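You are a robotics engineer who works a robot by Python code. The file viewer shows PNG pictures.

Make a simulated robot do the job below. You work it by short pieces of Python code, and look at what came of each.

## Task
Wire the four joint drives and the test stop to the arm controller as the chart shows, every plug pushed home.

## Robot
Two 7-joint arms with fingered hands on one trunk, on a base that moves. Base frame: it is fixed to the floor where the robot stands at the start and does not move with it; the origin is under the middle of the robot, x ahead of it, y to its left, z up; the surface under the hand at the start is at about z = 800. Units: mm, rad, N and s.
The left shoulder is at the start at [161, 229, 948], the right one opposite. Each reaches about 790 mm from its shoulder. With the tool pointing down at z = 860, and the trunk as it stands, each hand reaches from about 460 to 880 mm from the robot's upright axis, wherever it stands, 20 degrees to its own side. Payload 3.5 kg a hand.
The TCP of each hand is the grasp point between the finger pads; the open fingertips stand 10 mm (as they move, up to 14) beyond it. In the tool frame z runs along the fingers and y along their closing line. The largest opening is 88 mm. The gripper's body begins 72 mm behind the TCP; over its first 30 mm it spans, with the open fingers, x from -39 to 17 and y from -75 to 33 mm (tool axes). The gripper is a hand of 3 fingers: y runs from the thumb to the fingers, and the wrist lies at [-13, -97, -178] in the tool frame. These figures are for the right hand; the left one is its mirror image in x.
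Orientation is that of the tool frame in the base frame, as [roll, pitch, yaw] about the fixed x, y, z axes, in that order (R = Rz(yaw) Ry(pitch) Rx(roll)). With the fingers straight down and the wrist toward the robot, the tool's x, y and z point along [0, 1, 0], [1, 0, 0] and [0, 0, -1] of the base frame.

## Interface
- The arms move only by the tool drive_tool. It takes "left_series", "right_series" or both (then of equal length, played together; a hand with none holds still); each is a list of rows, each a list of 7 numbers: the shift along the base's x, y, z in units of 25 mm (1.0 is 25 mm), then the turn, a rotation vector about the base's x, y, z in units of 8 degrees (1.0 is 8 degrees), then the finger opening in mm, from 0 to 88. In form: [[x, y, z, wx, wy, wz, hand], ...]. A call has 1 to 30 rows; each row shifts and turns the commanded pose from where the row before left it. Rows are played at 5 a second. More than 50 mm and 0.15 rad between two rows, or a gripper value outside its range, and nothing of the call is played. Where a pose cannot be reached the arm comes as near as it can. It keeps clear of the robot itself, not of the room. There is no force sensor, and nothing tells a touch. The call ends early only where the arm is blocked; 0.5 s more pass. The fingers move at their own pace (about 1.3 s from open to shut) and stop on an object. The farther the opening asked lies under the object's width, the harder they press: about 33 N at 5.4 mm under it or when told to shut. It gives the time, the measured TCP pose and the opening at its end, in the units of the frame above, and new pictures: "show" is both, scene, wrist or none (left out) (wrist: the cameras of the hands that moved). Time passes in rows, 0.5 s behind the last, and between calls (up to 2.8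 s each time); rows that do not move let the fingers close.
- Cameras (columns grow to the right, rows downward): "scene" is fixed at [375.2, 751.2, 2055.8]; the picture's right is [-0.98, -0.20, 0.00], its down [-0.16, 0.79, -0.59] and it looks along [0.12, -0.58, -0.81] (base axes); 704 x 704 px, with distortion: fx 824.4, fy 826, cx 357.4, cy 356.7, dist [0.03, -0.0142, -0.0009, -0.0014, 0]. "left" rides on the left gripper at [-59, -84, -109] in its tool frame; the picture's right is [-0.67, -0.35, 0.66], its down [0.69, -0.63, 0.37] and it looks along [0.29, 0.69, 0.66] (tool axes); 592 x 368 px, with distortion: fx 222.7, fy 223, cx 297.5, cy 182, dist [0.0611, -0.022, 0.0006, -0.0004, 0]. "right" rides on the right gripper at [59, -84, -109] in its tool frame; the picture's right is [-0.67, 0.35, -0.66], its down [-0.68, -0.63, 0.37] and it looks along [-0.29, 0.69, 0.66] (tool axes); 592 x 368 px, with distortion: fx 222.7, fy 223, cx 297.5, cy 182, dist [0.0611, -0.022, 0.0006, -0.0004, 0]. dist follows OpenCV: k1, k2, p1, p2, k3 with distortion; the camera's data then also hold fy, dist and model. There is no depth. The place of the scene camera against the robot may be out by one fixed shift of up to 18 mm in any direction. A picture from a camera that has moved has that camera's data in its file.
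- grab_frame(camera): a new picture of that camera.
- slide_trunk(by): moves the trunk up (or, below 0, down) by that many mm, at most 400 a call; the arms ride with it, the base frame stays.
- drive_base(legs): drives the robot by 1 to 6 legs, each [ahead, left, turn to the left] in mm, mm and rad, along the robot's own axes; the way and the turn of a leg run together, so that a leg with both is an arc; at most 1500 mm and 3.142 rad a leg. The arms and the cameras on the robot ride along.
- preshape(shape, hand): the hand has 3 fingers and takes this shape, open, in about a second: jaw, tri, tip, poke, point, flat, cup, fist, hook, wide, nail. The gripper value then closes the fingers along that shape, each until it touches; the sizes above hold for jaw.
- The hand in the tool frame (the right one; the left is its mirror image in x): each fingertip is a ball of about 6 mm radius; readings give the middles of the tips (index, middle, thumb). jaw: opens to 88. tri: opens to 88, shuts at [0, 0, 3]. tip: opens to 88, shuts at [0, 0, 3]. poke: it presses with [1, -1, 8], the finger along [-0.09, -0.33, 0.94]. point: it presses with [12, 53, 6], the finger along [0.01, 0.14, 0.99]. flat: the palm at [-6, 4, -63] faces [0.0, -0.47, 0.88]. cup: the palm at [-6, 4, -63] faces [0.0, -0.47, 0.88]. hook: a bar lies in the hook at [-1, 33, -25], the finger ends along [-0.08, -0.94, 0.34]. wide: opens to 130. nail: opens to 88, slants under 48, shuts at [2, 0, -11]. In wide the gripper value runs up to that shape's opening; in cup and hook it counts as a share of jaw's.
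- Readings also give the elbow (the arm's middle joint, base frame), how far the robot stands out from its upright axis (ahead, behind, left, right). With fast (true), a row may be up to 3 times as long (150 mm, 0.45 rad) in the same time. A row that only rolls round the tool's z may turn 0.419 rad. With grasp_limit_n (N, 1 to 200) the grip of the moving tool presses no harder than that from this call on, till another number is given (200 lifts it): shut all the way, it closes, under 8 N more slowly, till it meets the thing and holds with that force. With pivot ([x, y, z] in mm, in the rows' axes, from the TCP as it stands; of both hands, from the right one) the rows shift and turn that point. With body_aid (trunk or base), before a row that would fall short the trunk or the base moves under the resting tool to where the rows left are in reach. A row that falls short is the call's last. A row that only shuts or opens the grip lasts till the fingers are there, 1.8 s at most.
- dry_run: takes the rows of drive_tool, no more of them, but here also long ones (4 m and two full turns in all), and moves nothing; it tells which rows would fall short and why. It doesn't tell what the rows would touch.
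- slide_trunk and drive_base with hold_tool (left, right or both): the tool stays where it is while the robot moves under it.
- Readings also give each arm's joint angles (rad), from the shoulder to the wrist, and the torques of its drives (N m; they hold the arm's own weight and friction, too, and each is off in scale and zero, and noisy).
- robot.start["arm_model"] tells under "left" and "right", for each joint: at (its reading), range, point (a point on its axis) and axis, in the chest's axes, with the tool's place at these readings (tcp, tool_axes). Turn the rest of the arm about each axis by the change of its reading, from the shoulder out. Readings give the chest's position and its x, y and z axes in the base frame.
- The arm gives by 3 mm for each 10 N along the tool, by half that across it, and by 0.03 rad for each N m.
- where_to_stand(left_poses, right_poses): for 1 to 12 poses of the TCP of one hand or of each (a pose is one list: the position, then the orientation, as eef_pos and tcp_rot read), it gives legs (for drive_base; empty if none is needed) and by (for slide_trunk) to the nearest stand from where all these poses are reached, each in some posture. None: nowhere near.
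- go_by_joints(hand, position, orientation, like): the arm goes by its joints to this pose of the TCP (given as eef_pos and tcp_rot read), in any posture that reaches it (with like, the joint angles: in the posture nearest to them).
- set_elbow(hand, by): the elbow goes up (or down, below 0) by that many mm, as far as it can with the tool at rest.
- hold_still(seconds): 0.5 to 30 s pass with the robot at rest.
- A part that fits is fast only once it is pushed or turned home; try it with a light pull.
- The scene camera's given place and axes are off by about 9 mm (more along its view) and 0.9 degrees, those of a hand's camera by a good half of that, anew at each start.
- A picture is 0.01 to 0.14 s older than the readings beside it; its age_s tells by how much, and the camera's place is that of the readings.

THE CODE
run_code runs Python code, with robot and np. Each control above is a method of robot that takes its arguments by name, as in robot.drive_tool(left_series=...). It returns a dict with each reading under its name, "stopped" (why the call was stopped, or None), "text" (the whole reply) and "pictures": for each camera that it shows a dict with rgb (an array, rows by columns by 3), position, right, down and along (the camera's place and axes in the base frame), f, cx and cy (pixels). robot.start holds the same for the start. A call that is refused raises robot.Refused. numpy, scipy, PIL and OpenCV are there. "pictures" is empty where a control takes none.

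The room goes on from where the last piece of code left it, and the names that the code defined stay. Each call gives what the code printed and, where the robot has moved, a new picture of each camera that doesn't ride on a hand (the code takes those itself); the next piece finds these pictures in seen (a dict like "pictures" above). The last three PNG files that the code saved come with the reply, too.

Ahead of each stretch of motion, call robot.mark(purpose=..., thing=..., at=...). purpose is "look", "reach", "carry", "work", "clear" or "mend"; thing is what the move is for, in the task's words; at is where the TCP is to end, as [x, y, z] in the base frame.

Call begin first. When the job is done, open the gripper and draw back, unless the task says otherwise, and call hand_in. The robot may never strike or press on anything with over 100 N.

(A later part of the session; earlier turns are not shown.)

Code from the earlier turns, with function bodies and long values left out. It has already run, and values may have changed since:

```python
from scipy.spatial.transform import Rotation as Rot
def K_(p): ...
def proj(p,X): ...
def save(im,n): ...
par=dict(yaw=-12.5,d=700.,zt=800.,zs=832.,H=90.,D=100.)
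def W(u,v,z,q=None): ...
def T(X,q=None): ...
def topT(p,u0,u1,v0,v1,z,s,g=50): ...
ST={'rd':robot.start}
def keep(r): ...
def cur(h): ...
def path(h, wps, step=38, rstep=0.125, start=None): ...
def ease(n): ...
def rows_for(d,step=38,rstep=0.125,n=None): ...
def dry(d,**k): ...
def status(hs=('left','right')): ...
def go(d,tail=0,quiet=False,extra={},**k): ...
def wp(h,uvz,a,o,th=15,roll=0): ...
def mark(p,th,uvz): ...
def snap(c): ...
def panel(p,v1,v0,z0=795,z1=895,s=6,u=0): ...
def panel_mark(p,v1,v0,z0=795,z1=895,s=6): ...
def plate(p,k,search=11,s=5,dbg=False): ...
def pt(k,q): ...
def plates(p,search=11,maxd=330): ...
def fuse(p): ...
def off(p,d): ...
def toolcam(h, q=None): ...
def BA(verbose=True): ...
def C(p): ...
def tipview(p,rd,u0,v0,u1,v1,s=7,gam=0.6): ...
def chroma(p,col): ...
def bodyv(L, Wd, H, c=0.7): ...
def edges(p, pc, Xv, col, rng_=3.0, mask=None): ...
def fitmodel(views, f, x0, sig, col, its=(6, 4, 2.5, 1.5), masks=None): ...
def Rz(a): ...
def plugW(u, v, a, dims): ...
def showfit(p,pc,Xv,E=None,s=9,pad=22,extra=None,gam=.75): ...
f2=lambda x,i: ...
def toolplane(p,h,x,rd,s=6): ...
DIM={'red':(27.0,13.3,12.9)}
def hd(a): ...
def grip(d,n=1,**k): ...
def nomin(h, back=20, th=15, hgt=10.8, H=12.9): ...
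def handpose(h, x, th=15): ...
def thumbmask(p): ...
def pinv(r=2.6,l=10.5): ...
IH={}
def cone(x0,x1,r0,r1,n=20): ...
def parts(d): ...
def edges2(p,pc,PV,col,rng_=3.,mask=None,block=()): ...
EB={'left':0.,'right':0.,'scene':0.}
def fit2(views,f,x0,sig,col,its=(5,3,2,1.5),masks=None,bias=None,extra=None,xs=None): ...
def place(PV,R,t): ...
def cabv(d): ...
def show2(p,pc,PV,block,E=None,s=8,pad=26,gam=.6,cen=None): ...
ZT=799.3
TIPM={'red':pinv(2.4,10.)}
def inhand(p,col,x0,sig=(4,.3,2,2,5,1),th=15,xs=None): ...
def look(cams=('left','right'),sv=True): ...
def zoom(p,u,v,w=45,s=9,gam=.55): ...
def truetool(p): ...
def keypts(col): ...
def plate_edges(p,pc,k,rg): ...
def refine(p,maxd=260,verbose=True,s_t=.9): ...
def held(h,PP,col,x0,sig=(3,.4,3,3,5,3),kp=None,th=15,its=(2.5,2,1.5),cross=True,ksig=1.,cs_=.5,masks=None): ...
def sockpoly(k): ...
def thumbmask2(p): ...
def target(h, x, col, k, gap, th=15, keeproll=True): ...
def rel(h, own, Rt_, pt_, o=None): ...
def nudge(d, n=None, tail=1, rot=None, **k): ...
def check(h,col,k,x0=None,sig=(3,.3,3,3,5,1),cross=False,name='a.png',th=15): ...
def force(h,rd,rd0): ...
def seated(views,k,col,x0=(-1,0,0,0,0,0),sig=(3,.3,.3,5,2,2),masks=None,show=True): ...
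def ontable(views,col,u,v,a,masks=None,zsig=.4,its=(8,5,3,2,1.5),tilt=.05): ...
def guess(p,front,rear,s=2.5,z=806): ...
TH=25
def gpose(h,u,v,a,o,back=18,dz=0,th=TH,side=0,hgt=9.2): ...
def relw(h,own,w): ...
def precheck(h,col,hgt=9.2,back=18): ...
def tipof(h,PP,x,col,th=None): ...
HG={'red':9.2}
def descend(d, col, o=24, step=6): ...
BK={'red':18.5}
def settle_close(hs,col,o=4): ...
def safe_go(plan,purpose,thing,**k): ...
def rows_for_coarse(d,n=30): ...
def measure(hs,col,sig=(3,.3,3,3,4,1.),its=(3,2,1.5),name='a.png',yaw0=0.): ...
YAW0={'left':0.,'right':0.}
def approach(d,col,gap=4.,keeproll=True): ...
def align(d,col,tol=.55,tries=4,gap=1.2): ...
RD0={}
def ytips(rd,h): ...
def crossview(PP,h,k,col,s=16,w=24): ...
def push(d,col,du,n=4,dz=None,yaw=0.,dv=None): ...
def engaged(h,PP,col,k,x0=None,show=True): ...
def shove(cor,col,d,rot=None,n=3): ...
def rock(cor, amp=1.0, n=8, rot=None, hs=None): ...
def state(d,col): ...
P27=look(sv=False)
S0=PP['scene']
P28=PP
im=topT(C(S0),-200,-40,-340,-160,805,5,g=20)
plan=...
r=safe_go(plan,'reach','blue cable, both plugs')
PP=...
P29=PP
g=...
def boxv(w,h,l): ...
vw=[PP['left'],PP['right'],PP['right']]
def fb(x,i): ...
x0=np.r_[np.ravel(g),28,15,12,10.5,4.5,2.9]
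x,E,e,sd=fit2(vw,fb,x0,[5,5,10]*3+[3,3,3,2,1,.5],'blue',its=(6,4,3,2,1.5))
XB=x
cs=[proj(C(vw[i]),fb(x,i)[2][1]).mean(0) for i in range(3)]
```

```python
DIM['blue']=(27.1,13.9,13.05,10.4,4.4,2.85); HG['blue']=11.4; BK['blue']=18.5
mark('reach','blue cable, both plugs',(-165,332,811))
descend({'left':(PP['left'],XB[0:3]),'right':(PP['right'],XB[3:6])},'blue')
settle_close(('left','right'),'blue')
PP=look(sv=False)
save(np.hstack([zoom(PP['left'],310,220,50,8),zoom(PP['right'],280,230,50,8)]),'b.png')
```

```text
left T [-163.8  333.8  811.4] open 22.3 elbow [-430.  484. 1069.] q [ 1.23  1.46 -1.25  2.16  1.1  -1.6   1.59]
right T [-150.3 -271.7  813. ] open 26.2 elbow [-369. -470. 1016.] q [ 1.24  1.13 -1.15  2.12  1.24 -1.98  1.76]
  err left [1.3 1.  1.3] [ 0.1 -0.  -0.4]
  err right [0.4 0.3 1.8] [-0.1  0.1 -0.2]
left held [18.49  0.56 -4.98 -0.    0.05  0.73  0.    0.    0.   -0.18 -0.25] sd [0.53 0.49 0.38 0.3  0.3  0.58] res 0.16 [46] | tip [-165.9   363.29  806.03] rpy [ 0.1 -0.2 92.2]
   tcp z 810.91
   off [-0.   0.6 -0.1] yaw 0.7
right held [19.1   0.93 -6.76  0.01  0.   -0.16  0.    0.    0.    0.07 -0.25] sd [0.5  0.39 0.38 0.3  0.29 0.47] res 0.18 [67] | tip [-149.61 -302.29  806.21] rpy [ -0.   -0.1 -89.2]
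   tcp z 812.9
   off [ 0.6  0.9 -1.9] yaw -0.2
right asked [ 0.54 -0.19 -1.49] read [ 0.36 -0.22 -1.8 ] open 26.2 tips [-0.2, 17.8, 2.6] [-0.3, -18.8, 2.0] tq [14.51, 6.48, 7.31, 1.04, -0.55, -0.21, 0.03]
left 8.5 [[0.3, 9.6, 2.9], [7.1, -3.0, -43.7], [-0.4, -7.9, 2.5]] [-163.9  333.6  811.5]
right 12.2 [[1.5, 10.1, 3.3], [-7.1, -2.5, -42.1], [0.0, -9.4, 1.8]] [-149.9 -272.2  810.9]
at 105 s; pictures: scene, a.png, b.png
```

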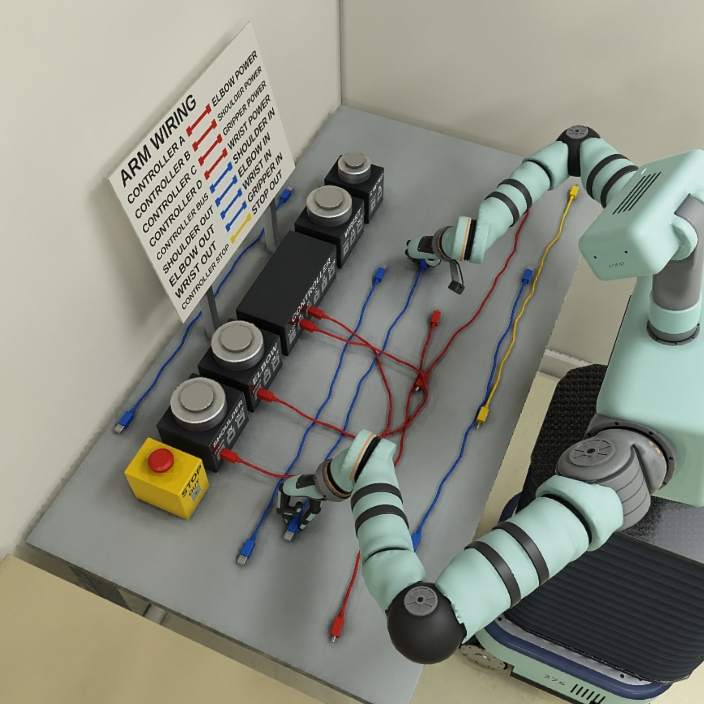

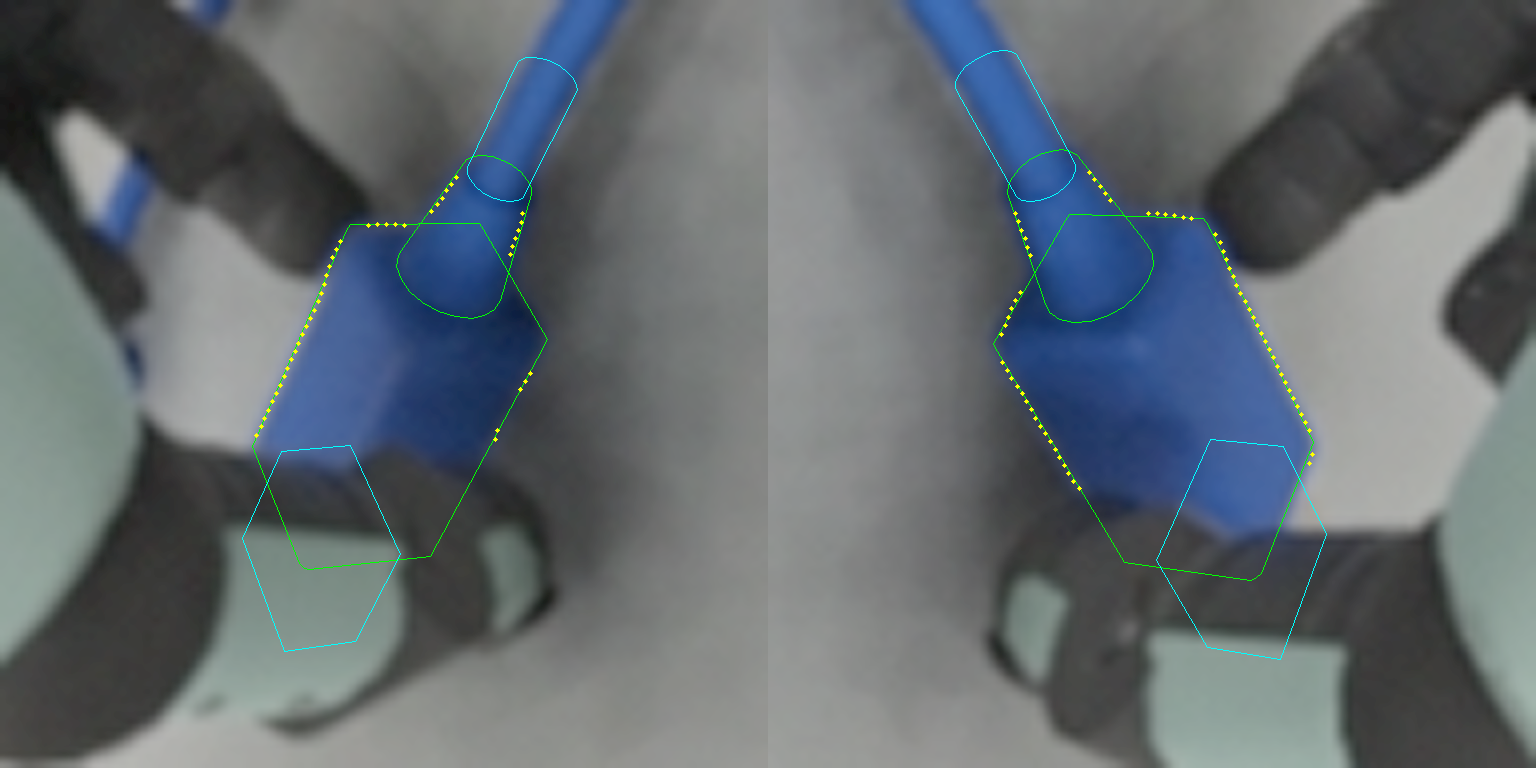

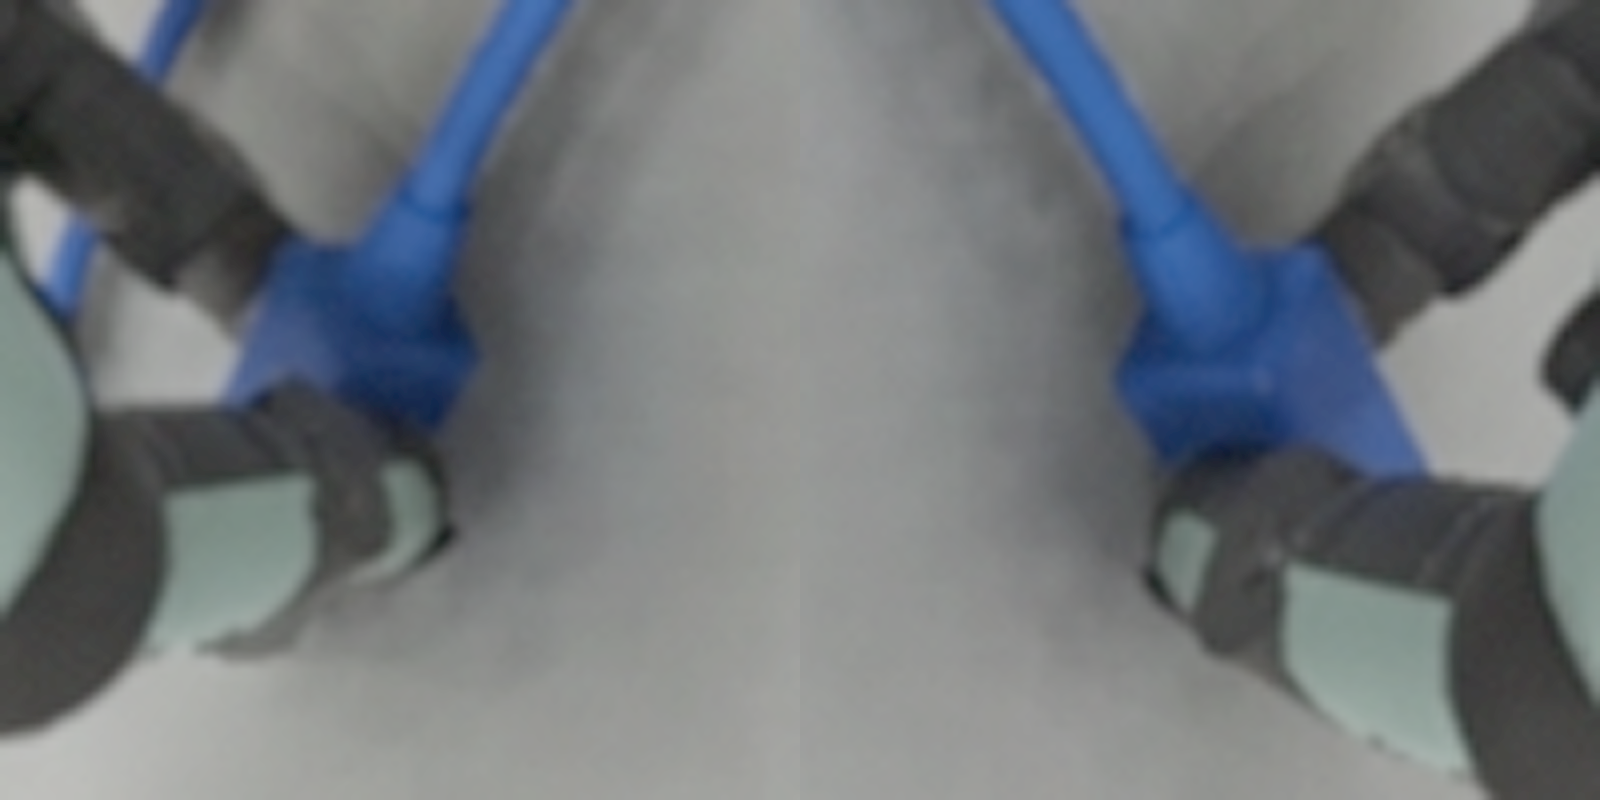

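```python
vS,vB=par['v_SI'],par['v_BUS']; zs=par['zs']
plan={'left':[wp('left',(-161,329,838),hd(86),4,TH),wp('left',(-112,296,868),hd(48),4,TH),wp('left',(-62,vS+4,858),hd(8),4,TH),wp('left',(-44,vS,zs+3),hd(0),4,TH)],
      'right':[wp('right',(-148,-268,832),hd(-84),4,TH),wp('right',(-108,-222,852),hd(-48),4,TH),wp('right',(-62,vB-6,846),hd(-8),4,TH),wp('right',(-44,vB,zs+3),hd(0),4,TH)]}
r=safe_go(plan,'carry','blue cable BUS to SHOULDER IN',step=28)
if r:
    PP=look(); PP,o=measure(('left','right'),'blue',its=(4,3,2,1.5))
```

```text
left T [-43.  246.4 835.5] open 8.2 elbow [-381.  444. 1040.] q [ 1.25  1.21 -1.03  1.41  2.29 -1.01 -1.2 ]
right T [ -44.2 -154.   836.2] open 8.7 elbow [-337. -434. 1012.] q [ 1.31  0.97 -1.    1.5   1.91 -0.99 -0.79]
  err left [ 1.  -0.3 -2.6] [-0.1 -0.1  0.3]
  err right [-0.2  0.9 -1.9] [ 0.1 -0.1  0.4]
left held [16.22 -0.13 -2.09  0.63 -2.64 -0.06  0.    0.    0.   -0.39 -0.25] sd [0.5  0.29 0.35 1.76 1.01 0.92] res 0.1 [42] | tip [-15.38 246.93 834.51] rpy [ 0.6 -2.7  0.3]
right held [14.97  0.06 -2.64 -0.7   0.51 -0.45  0.    0.    0.   -0.4  -0.25] sd [0.53 0.29 0.33 1.53 0.91 0.87] res 0.12 [52] | tip [ -17.82 -154.49  834.74] rpy [-0.5  0.5 -0.1]
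at 109 s; pictures: scene, left.png, right.png, a.png
```

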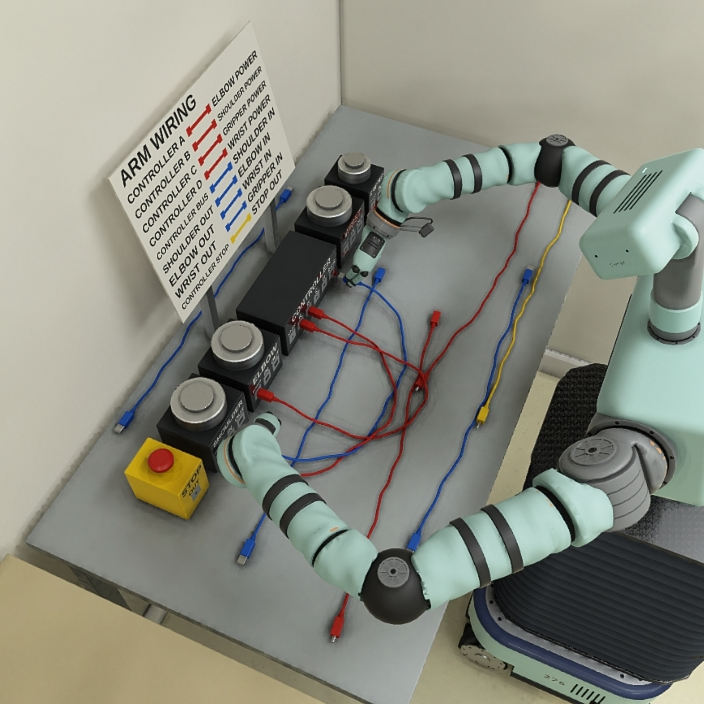

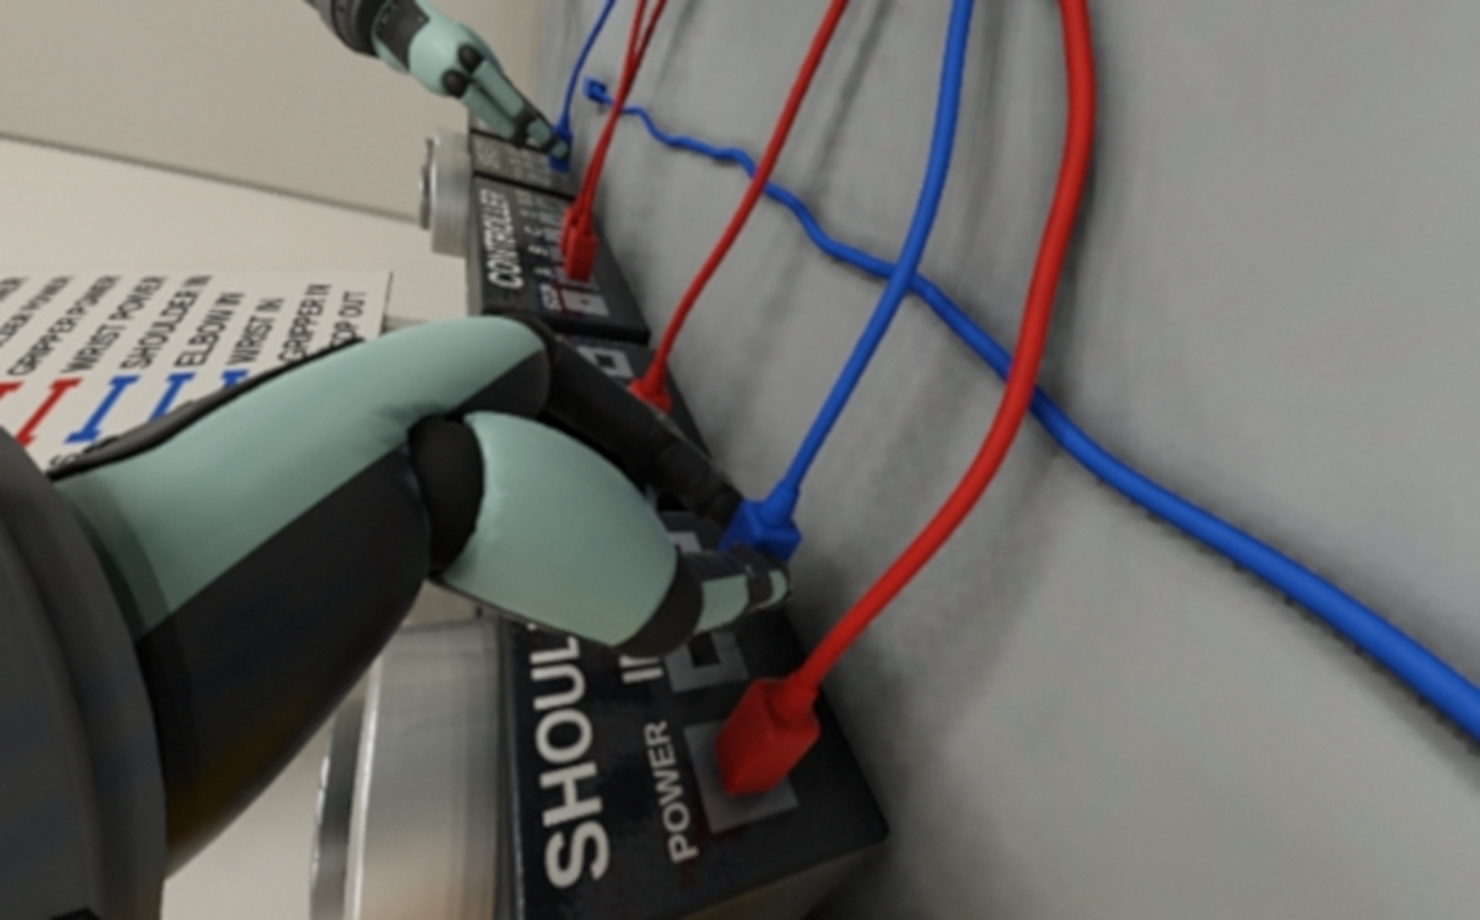

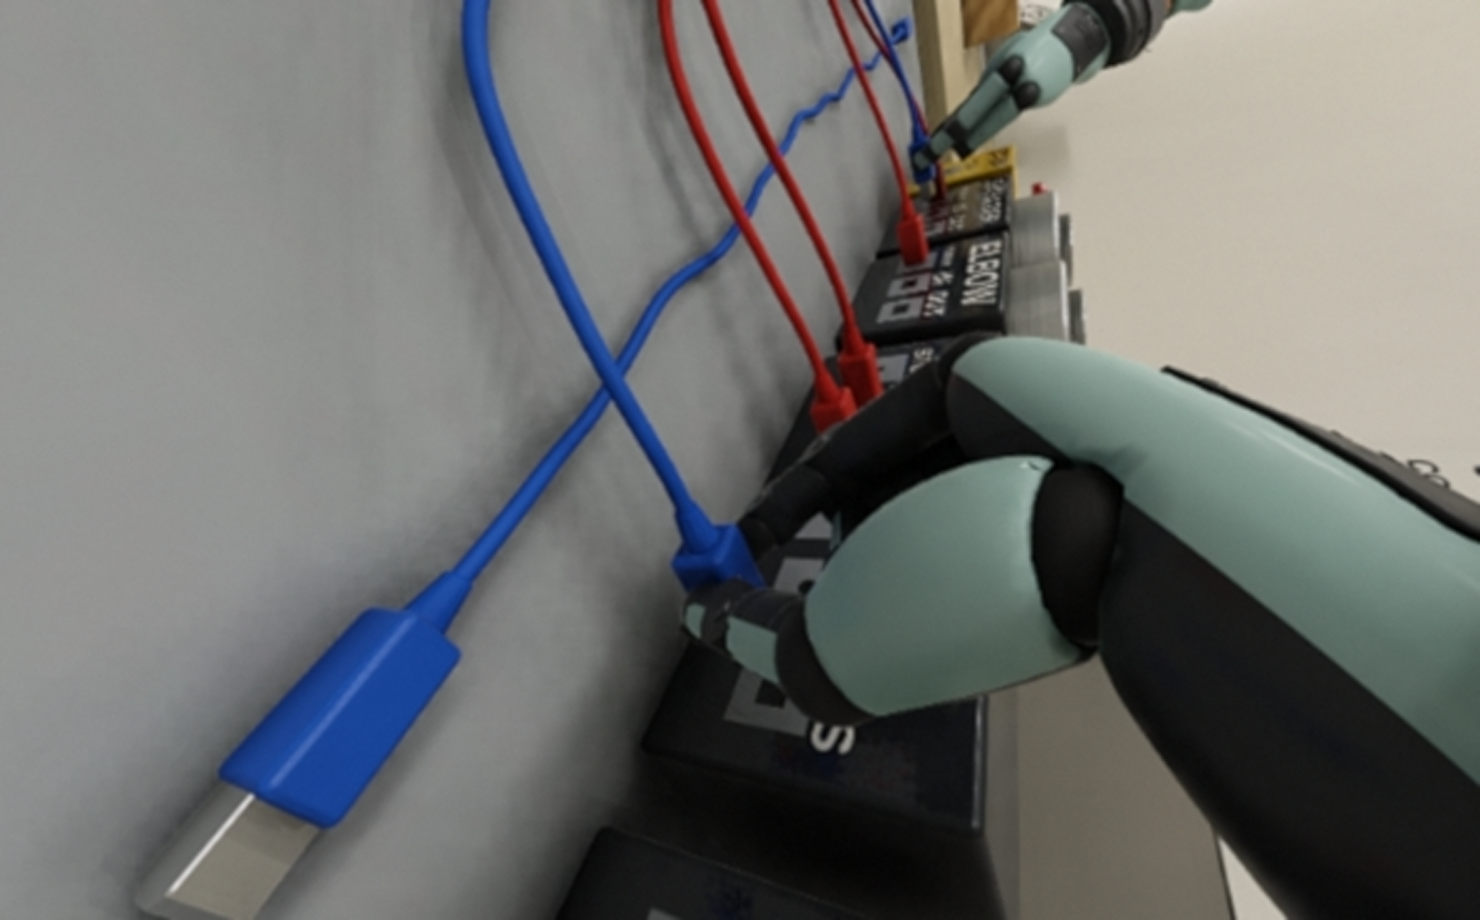

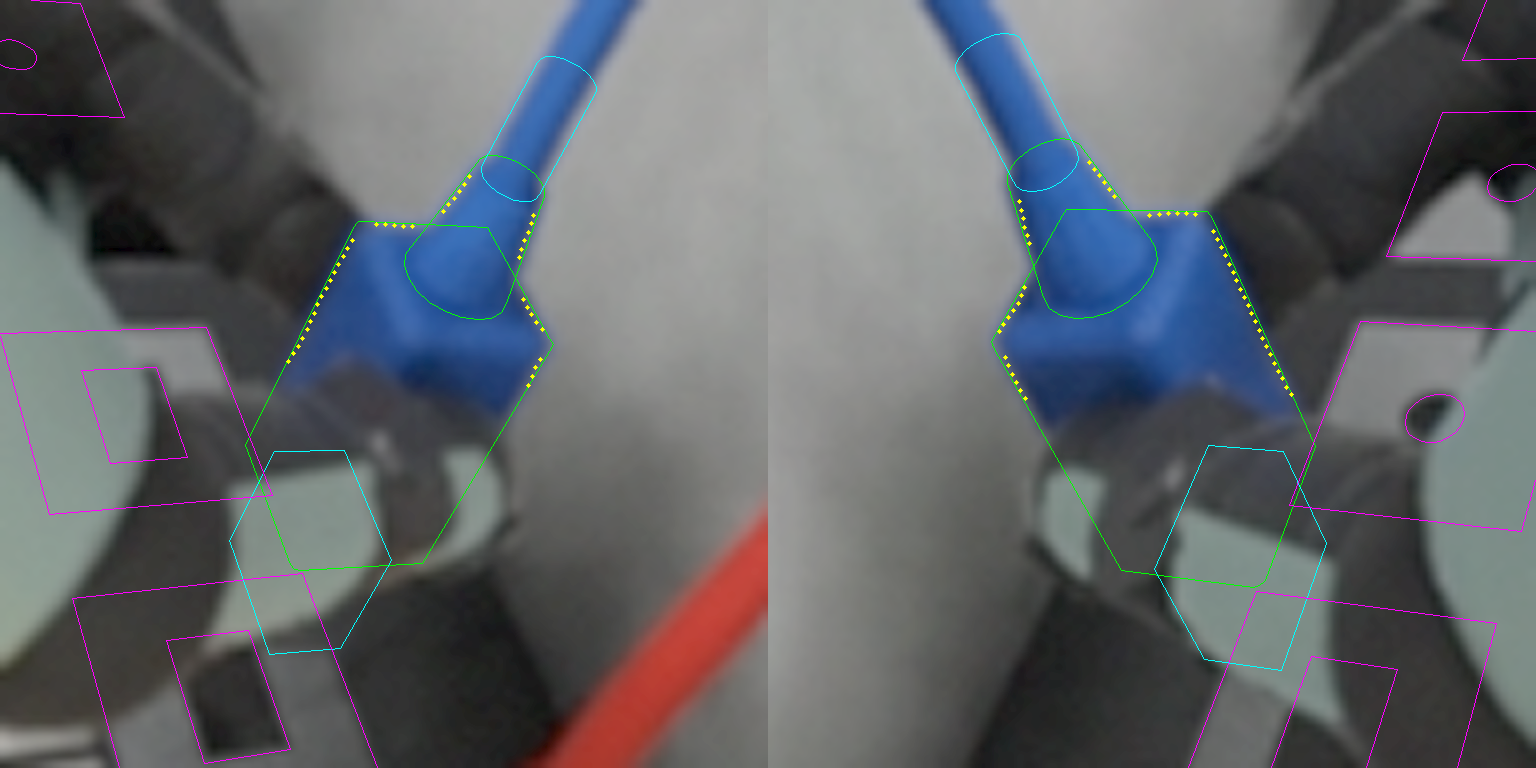

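```python
P30=PP
x,im=seated([PP['left']],'SP','red')
x,im1=seated([PP['left'],P28['left']],'SP','red',masks=[None,thumbmask2(P28['left'])])
x,im2=ontable([PP['right'],P29['right']],'blue',*XB[6:9])
p=PP['right']; R=Rz(x[2]+par['yaw']); t=W(x[0],x[1],ZT+6.5)
im3=show2(p,C(p),place(parts(DIM['blue']),R,t),place([TIPM['blue']],R,t),s=5,pad=55,cen=(120,300))
save(im,'a.png'); save(im3,'b.png')
```

```text
SP seated: front face u -2.41 +-0.41 [ 0.7  0.5  6.2 -3.6 -0.6] res 0.22 [90]
SP seated: front face u -2.70 +-0.31 [ 0.8  0.6  6.3 -2.7 -0.5] res 0.27 [88, 33]
blue on table [ -78.25 -224.83  -86.32    0.62    0.02    0.02] sd [0.06 0.06 0.11] res 0.5 [193, 89]
at 109 s; pictures: a.png, b.png
```

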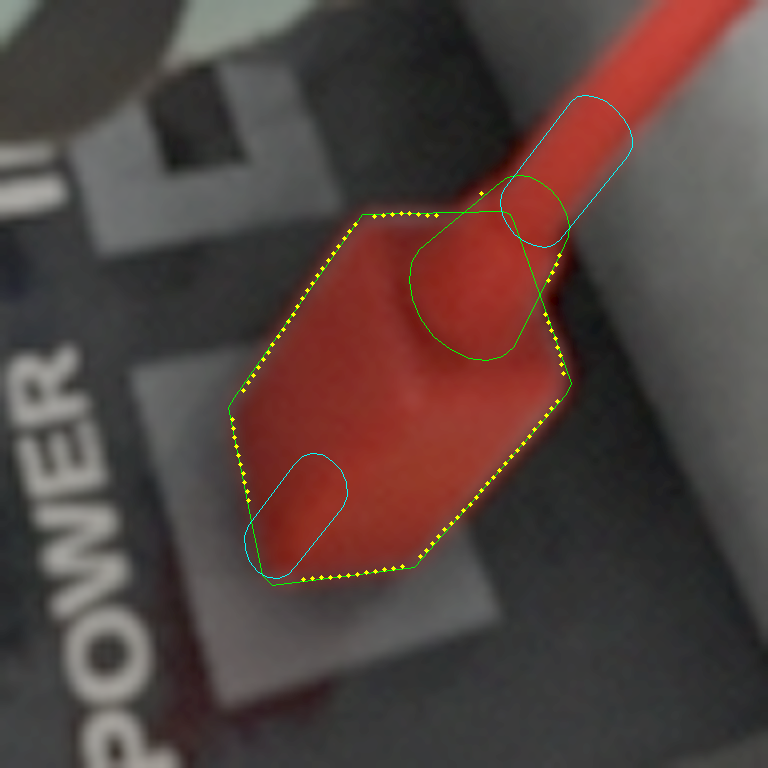

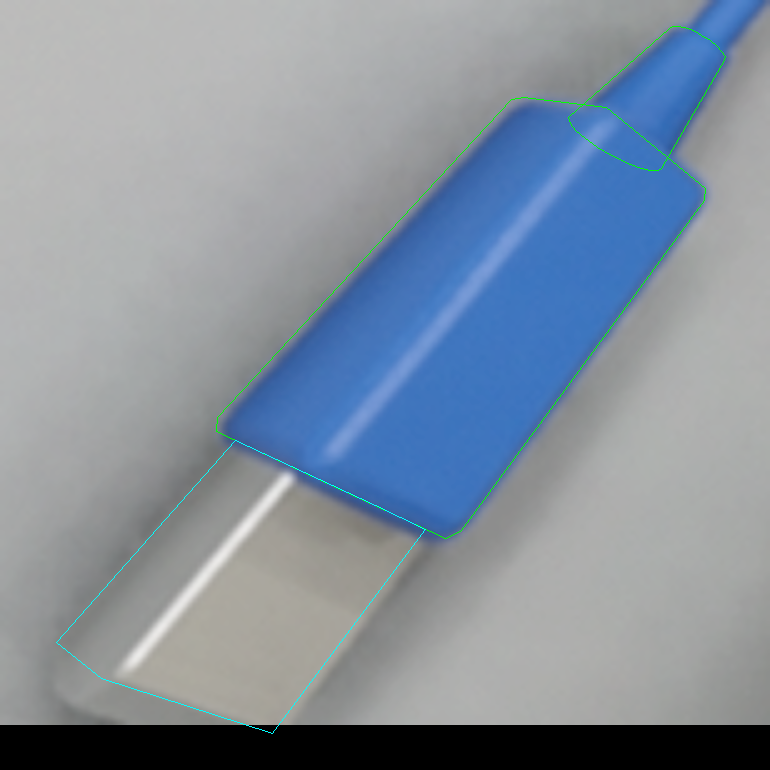

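```python
LOG=[P27,P28,P29,P30]
D={'left':'SI','right':'BUS'}
mark('carry','blue cable BUS to SHOULDER IN',(-30,vS,zs+2))
approach(D,'blue',gap=3.0,keeproll=False)
PP,o,ok=align(D,'blue',tol=.5,tries=3,gap=1.5); print(ok)
```

```text
left held [16.21 -0.1  -2.01  0.38 -2.84  0.04  0.    0.    0.   -0.41 -0.25] sd [0.5  0.29 0.35 1.78 1.01 0.92] res 0.11 [42] | tip [-15.37 246.97 834.63] rpy [ 0.4 -2.9  0.4]
right held [14.88  0.03 -2.59 -1.18  0.63 -0.33  0.    0.    0.   -0.42 -0.25] sd [0.52 0.29 0.33 1.52 0.92 0.87] res 0.12 [52] | tip [ -17.9  -154.49  834.76] rpy [-0.9  0.6  0.1]
left T [-31.5 246.4 839.7] open 8.2 elbow [-363.  429. 1039.] q [ 1.3   1.15 -1.04  1.28  2.36 -1.12 -1.2 ]
right T [ -29.6 -153.8  837.9] open 8.7 elbow [-332. -424. 1007.] q [ 1.32  0.94 -0.98  1.43  1.94 -0.99 -0.85]
  err left [-1.   0.1  2.3] [ 0.2  0.1 -0.1]
  err right [-0.2  0.6  1.7] [ 0.1  0.3 -0.4]
left held [16.07 -0.08 -2.22  1.1  -2.44 -0.09  0.    0.    0.   -0.33 -0.25] sd [0.49 0.29 0.34 1.72 0.98 0.91] res 0.1 [44] | tip [ -2.78 247.28 835.64] rpy [ 1.   0.4 -0.2]
right held [14.63  0.03 -2.63 -3.21  0.69 -0.19  0.    0.    0.   -0.35 -0.25] sd [0.53 0.29 0.33 1.42 0.92 0.87] res 0.12 [50] | tip [  -0.56 -153.91  834.13] rpy [-2.1  0.4 -0.2]
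    left SI to go [ 1.28 -0.59 -0.56] plates 74
    right BUS to go [-0.94 -1.02  0.96] plates 49
left asked [ 0.78 -0.27 -0.25] read [0.29 0.07 0.  ] open 8.2 tips [-1.5, 9.9, 2.6] [-0.4, -7.9, 2.5] tq [13.19, 7.19, 5.08, 0.77, 0.15, 0.12, 0.04]
right asked [-0.94 -0.57  0.51] read [-0.42 -0.41  0.2 ] open 8.7 tips [0.4, 10.2, 2.8] [0.6, -9.7, 2.3] tq [18.81, 7.62, 8.08, 1.1, 0.19, 0.42, 0.04]
left held [16.01 -0.08 -2.16  1.06 -2.43 -0.11  0.    0.    0.   -0.36 -0.25] sd [0.5  0.29 0.35 1.78 0.99 0.91] res 0.13 [44] | tip [ -2.8  247.33 835.77] rpy [ 0.9  0.4 -0.2]
right held [14.56  0.02 -2.61 -3.7   0.86 -0.15  0.    0.    0.   -0.39 -0.25] sd [0.54 0.29 0.33 1.39 0.91 0.88] res 0.13 [51] | tip [  -1.51 -154.52  834.58] rpy [-2.6  0.5 -0.2]
    left SI to go [ 1.3  -0.64 -0.69] plates 70
    right BUS to go [ 0.01 -0.41  0.51] plates 55
left asked [ 0.8  -0.29 -0.31] read [ 1.43  0.45 -0.3 ] open 8.2 tips [-1.5, 9.9, 2.6] [-0.4, -7.9, 2.5] tq [13.86, 6.98, 5.17, 1.28, 0.21, 0.27, 0.06]
right asked [ 0.   -0.19  0.23] read [-0.03 -1.14  0.5 ] open 8.7 tips [0.4, 10.2, 2.8] [0.6, -9.7, 2.3] tq [18.83, 7.4, 8.04, 1.28, 0.18, 0.38, 0.03]
left held [15.85 -0.09 -2.33  0.67 -2.23 -0.06  0.    0.    0.   -0.36 -0.25] sd [0.5  0.29 0.34 1.77 0.98 0.91] res 0.09 [44] | tip [ -2.35 246.76 834.78] rpy [ 0.5  0.6 -0.1]
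right held [14.56  0.03 -2.62 -3.58  0.76 -0.23  0.    0.    0.   -0.38 -0.25] sd [0.54 0.29 0.33 1.38 0.91 0.88] res 0.12 [50] | tip [  -1.91 -154.99  834.73] rpy [-2.5  0.4 -0.2]
    left SI to go [ 0.85 -0.08  0.3 ] plates 72
    right BUS to go [0.41 0.05 0.36] plates 50
True
at 111 s; pictures: scene, a.png
```

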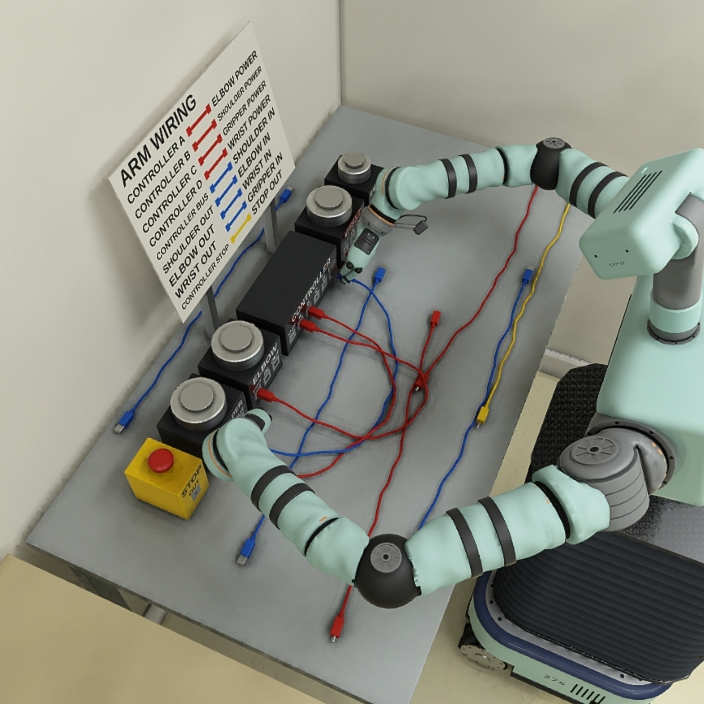

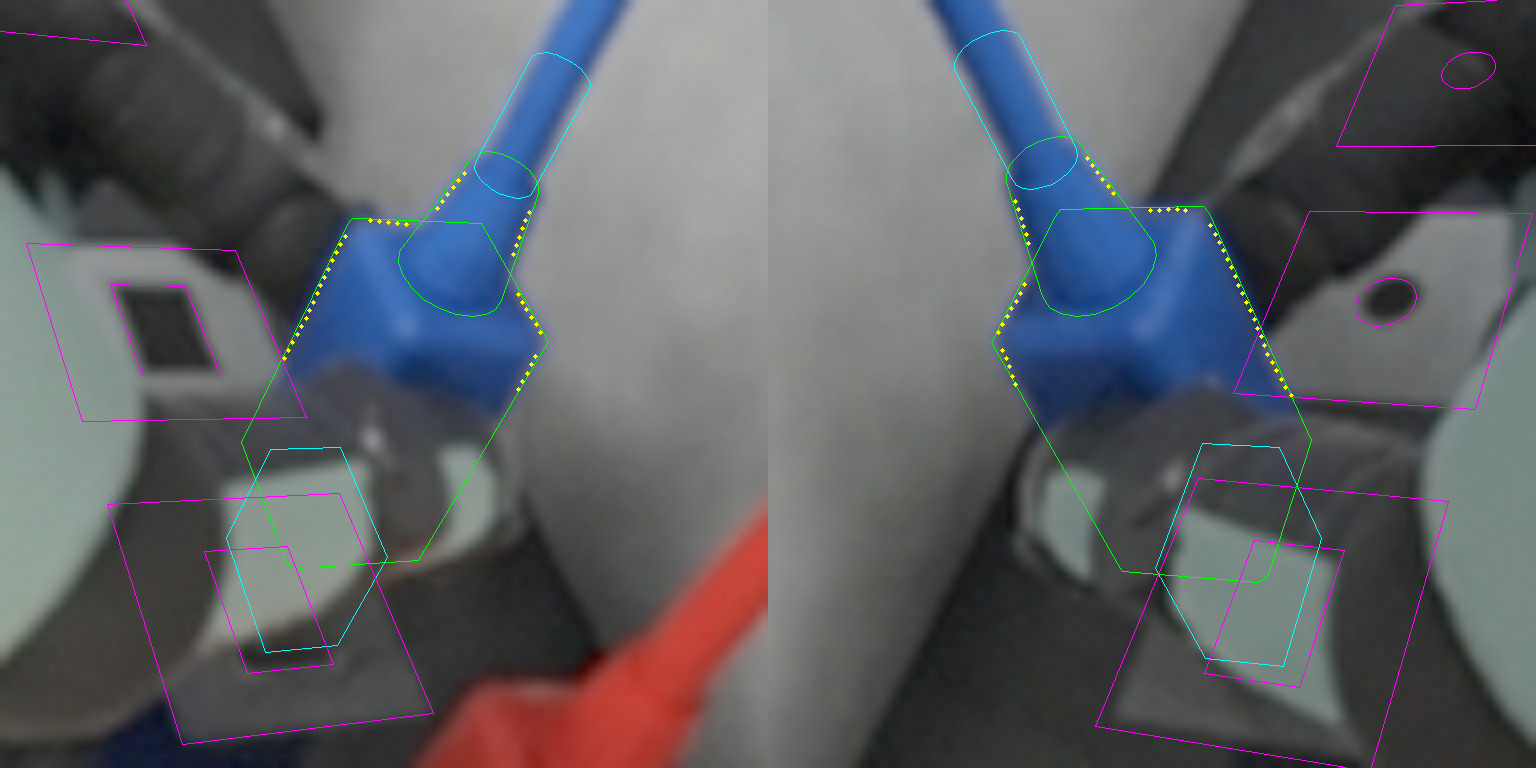

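```python
for h in D: RD0[h]=ST['rd']
mark('work','push blue plugs home',(-17,vS,zs+2))
rock({'left':(8,0,.2),'right':(8,0,.2)},amp=.5,n=4,rot={'left':(0,0,-1),'right':(1,0,1)})
s=state(D,'blue')
```

```text
force left [ 4.7  0.6 -1.4] open 8.3
left SI engaged: face u -8.63 (+-0.56) rpy [ 0.3  1.7 -1.8] in hand [14.9 -0.4 -3.   0.8 -1.3 -0.9] strain [-0.1  0.2 -0.2] res 0.13 tcp [-23.3 247.7 839.2]
   force right [13.4 -4.2 -1.8] open 9.3
right BUS engaged: face u -15.00 (+-0.50) rpy [ 2.1  1.6 -6.5] in hand [11.6 -1.4 -3.4  0.1  2.1 -7.8] strain [-0.1  0.   0.5] res 0.15 tcp [ -26.7 -152.6  838.7]
at 112 s; pictures: scene, a.png
```

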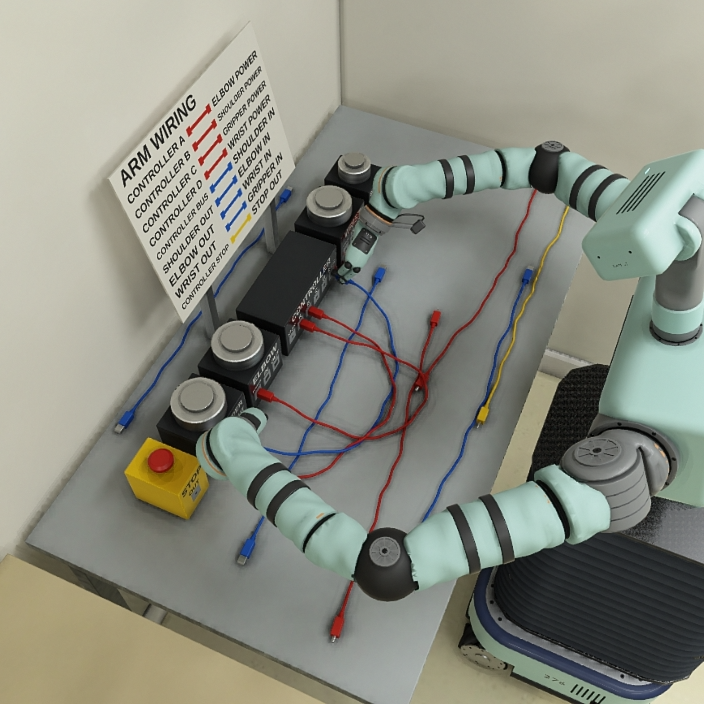

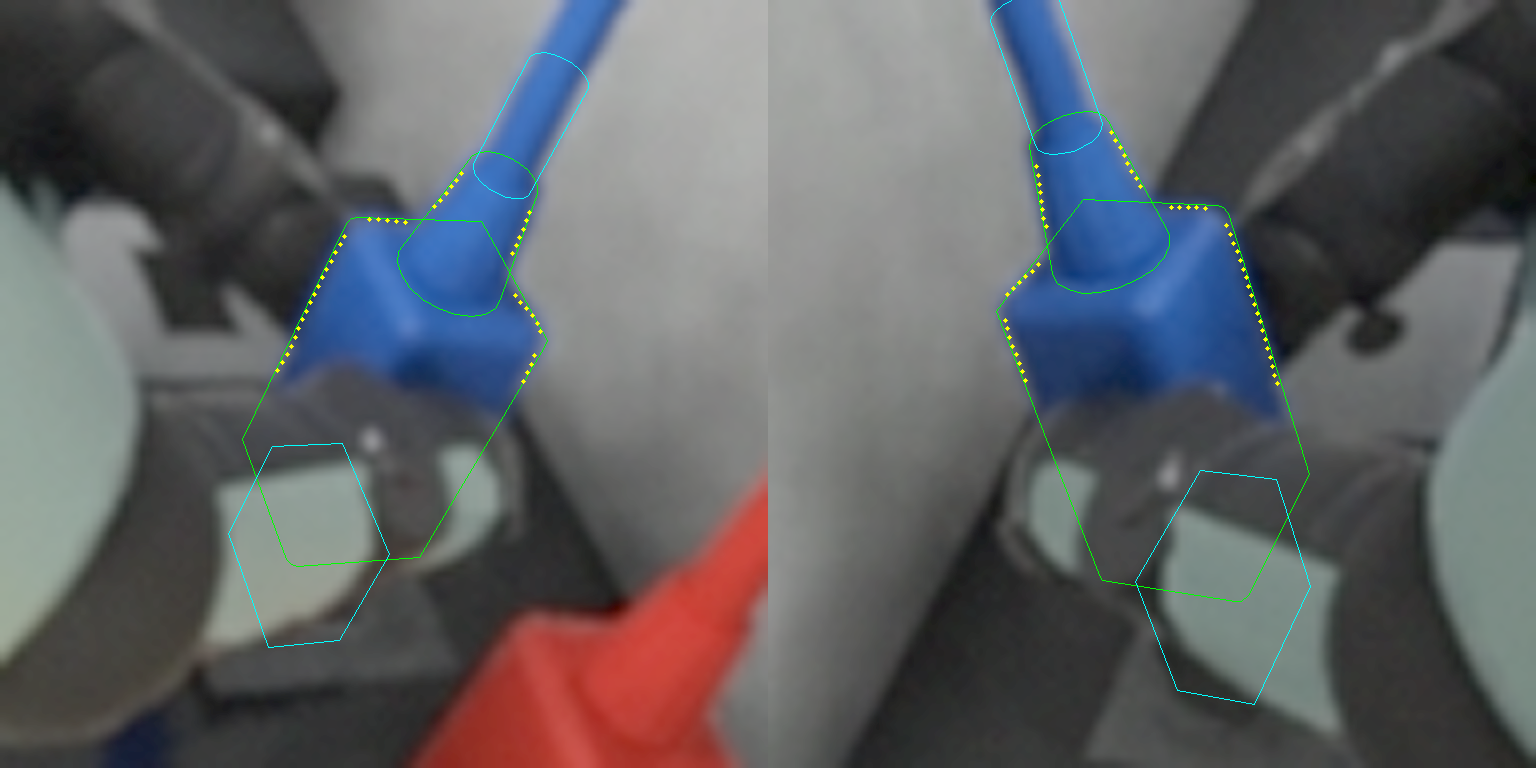

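```python
def touching(h,PP,col,k,u0=0.1,x0=None,bs=.2):
    own=PP[h]; Rt_,tt=truetool(own); d=DIM[col]; L=keypts(col)['tip'][0]
    def wpose(x): R,t=handpose(h,x,TH); return Rt_@R,Rt_@t+tt
    def f(x,i): R,t=wpose(x); return C(own),place(parts(d),R,t),place([cabv(d),TIPM[col]],R,t)
    def ex(x):
        R,t=wpose(x); return np.array([(max(T(X)[0] for X in TIPM[col]@R.T+t)-u0)/.3])
    x0=np.r_[IH[h] if x0 is None else x0,-.3]
    x,E,e,sd=fit2([own],f,x0,[4,3,3,3,5,5,bs],col,its=(3,2,1.5),extra=ex,bias=lambda x,i:x[6],masks=[thumbmask2(own)])
    R,t=wpose(x); ang=Rot.from_matrix(Rz(-par['yaw'])@R).as_euler('xyz',degrees=True); tip=T(t+R[:,0]*L)
    print(h,k,'touching: tip off',(tip-[0,par['v_'+k],par['zs']]).round(2),'rpy',ang.round(1),'in hand',x.round(2),'sd',sd.round(1),'y at pinch',round(x[1]-x[0]*np.radians(x[5]),2),'res',round(e,2))
    return x,show2(own,*f(x,0),E[0])
PP=look(sv=False)
for h in PP: refine(PP[h])
x,im=touching('right',PP,'blue','BUS')
rd=ST['rd']; print(rd['right_fingertips'],rd['left_fingertips'])
save(im,'a.png'); save(crossview(PP,'right','BUS','blue'),'b.png'); save(crossview(PP,'left','SI','blue'),'c.png')
```

```text
left refined [ 1.13  0.12 -0.6 ] [-0.    0.01  0.08] n 100 / 121 ['EI', 'EP', 'SI', 'SO', 'SP'] res 0.21
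right refined [ 0.27  0.77 -0.24] [ 0.14 -0.01 -0.07] n 51 / 86 ['A', 'B', 'BUS', 'D', 'WP'] res 0.41
right BUS touching: tip off [-1.21  0.52 -0.11] rpy [  3.7  -1.3 -10. ] in hand [ 14.3   -0.1   -4.64   1.69  -0.9  -11.18  -0.01] sd [0.4 1.1 0.9 1.8 2.  2.5 0.1] y at pinch 2.69 res 0.13
[[1.2, 10.7, 3.1], [-6.4, -1.7, -49.7], [3.9, -8.0, 2.4]] [[-1.5, 9.9, 2.6], [7.6, -1.3, -49.1], [-2.1, -10.5, 1.8]]
at 112 s; pictures: a.png, b.png, c.png
```

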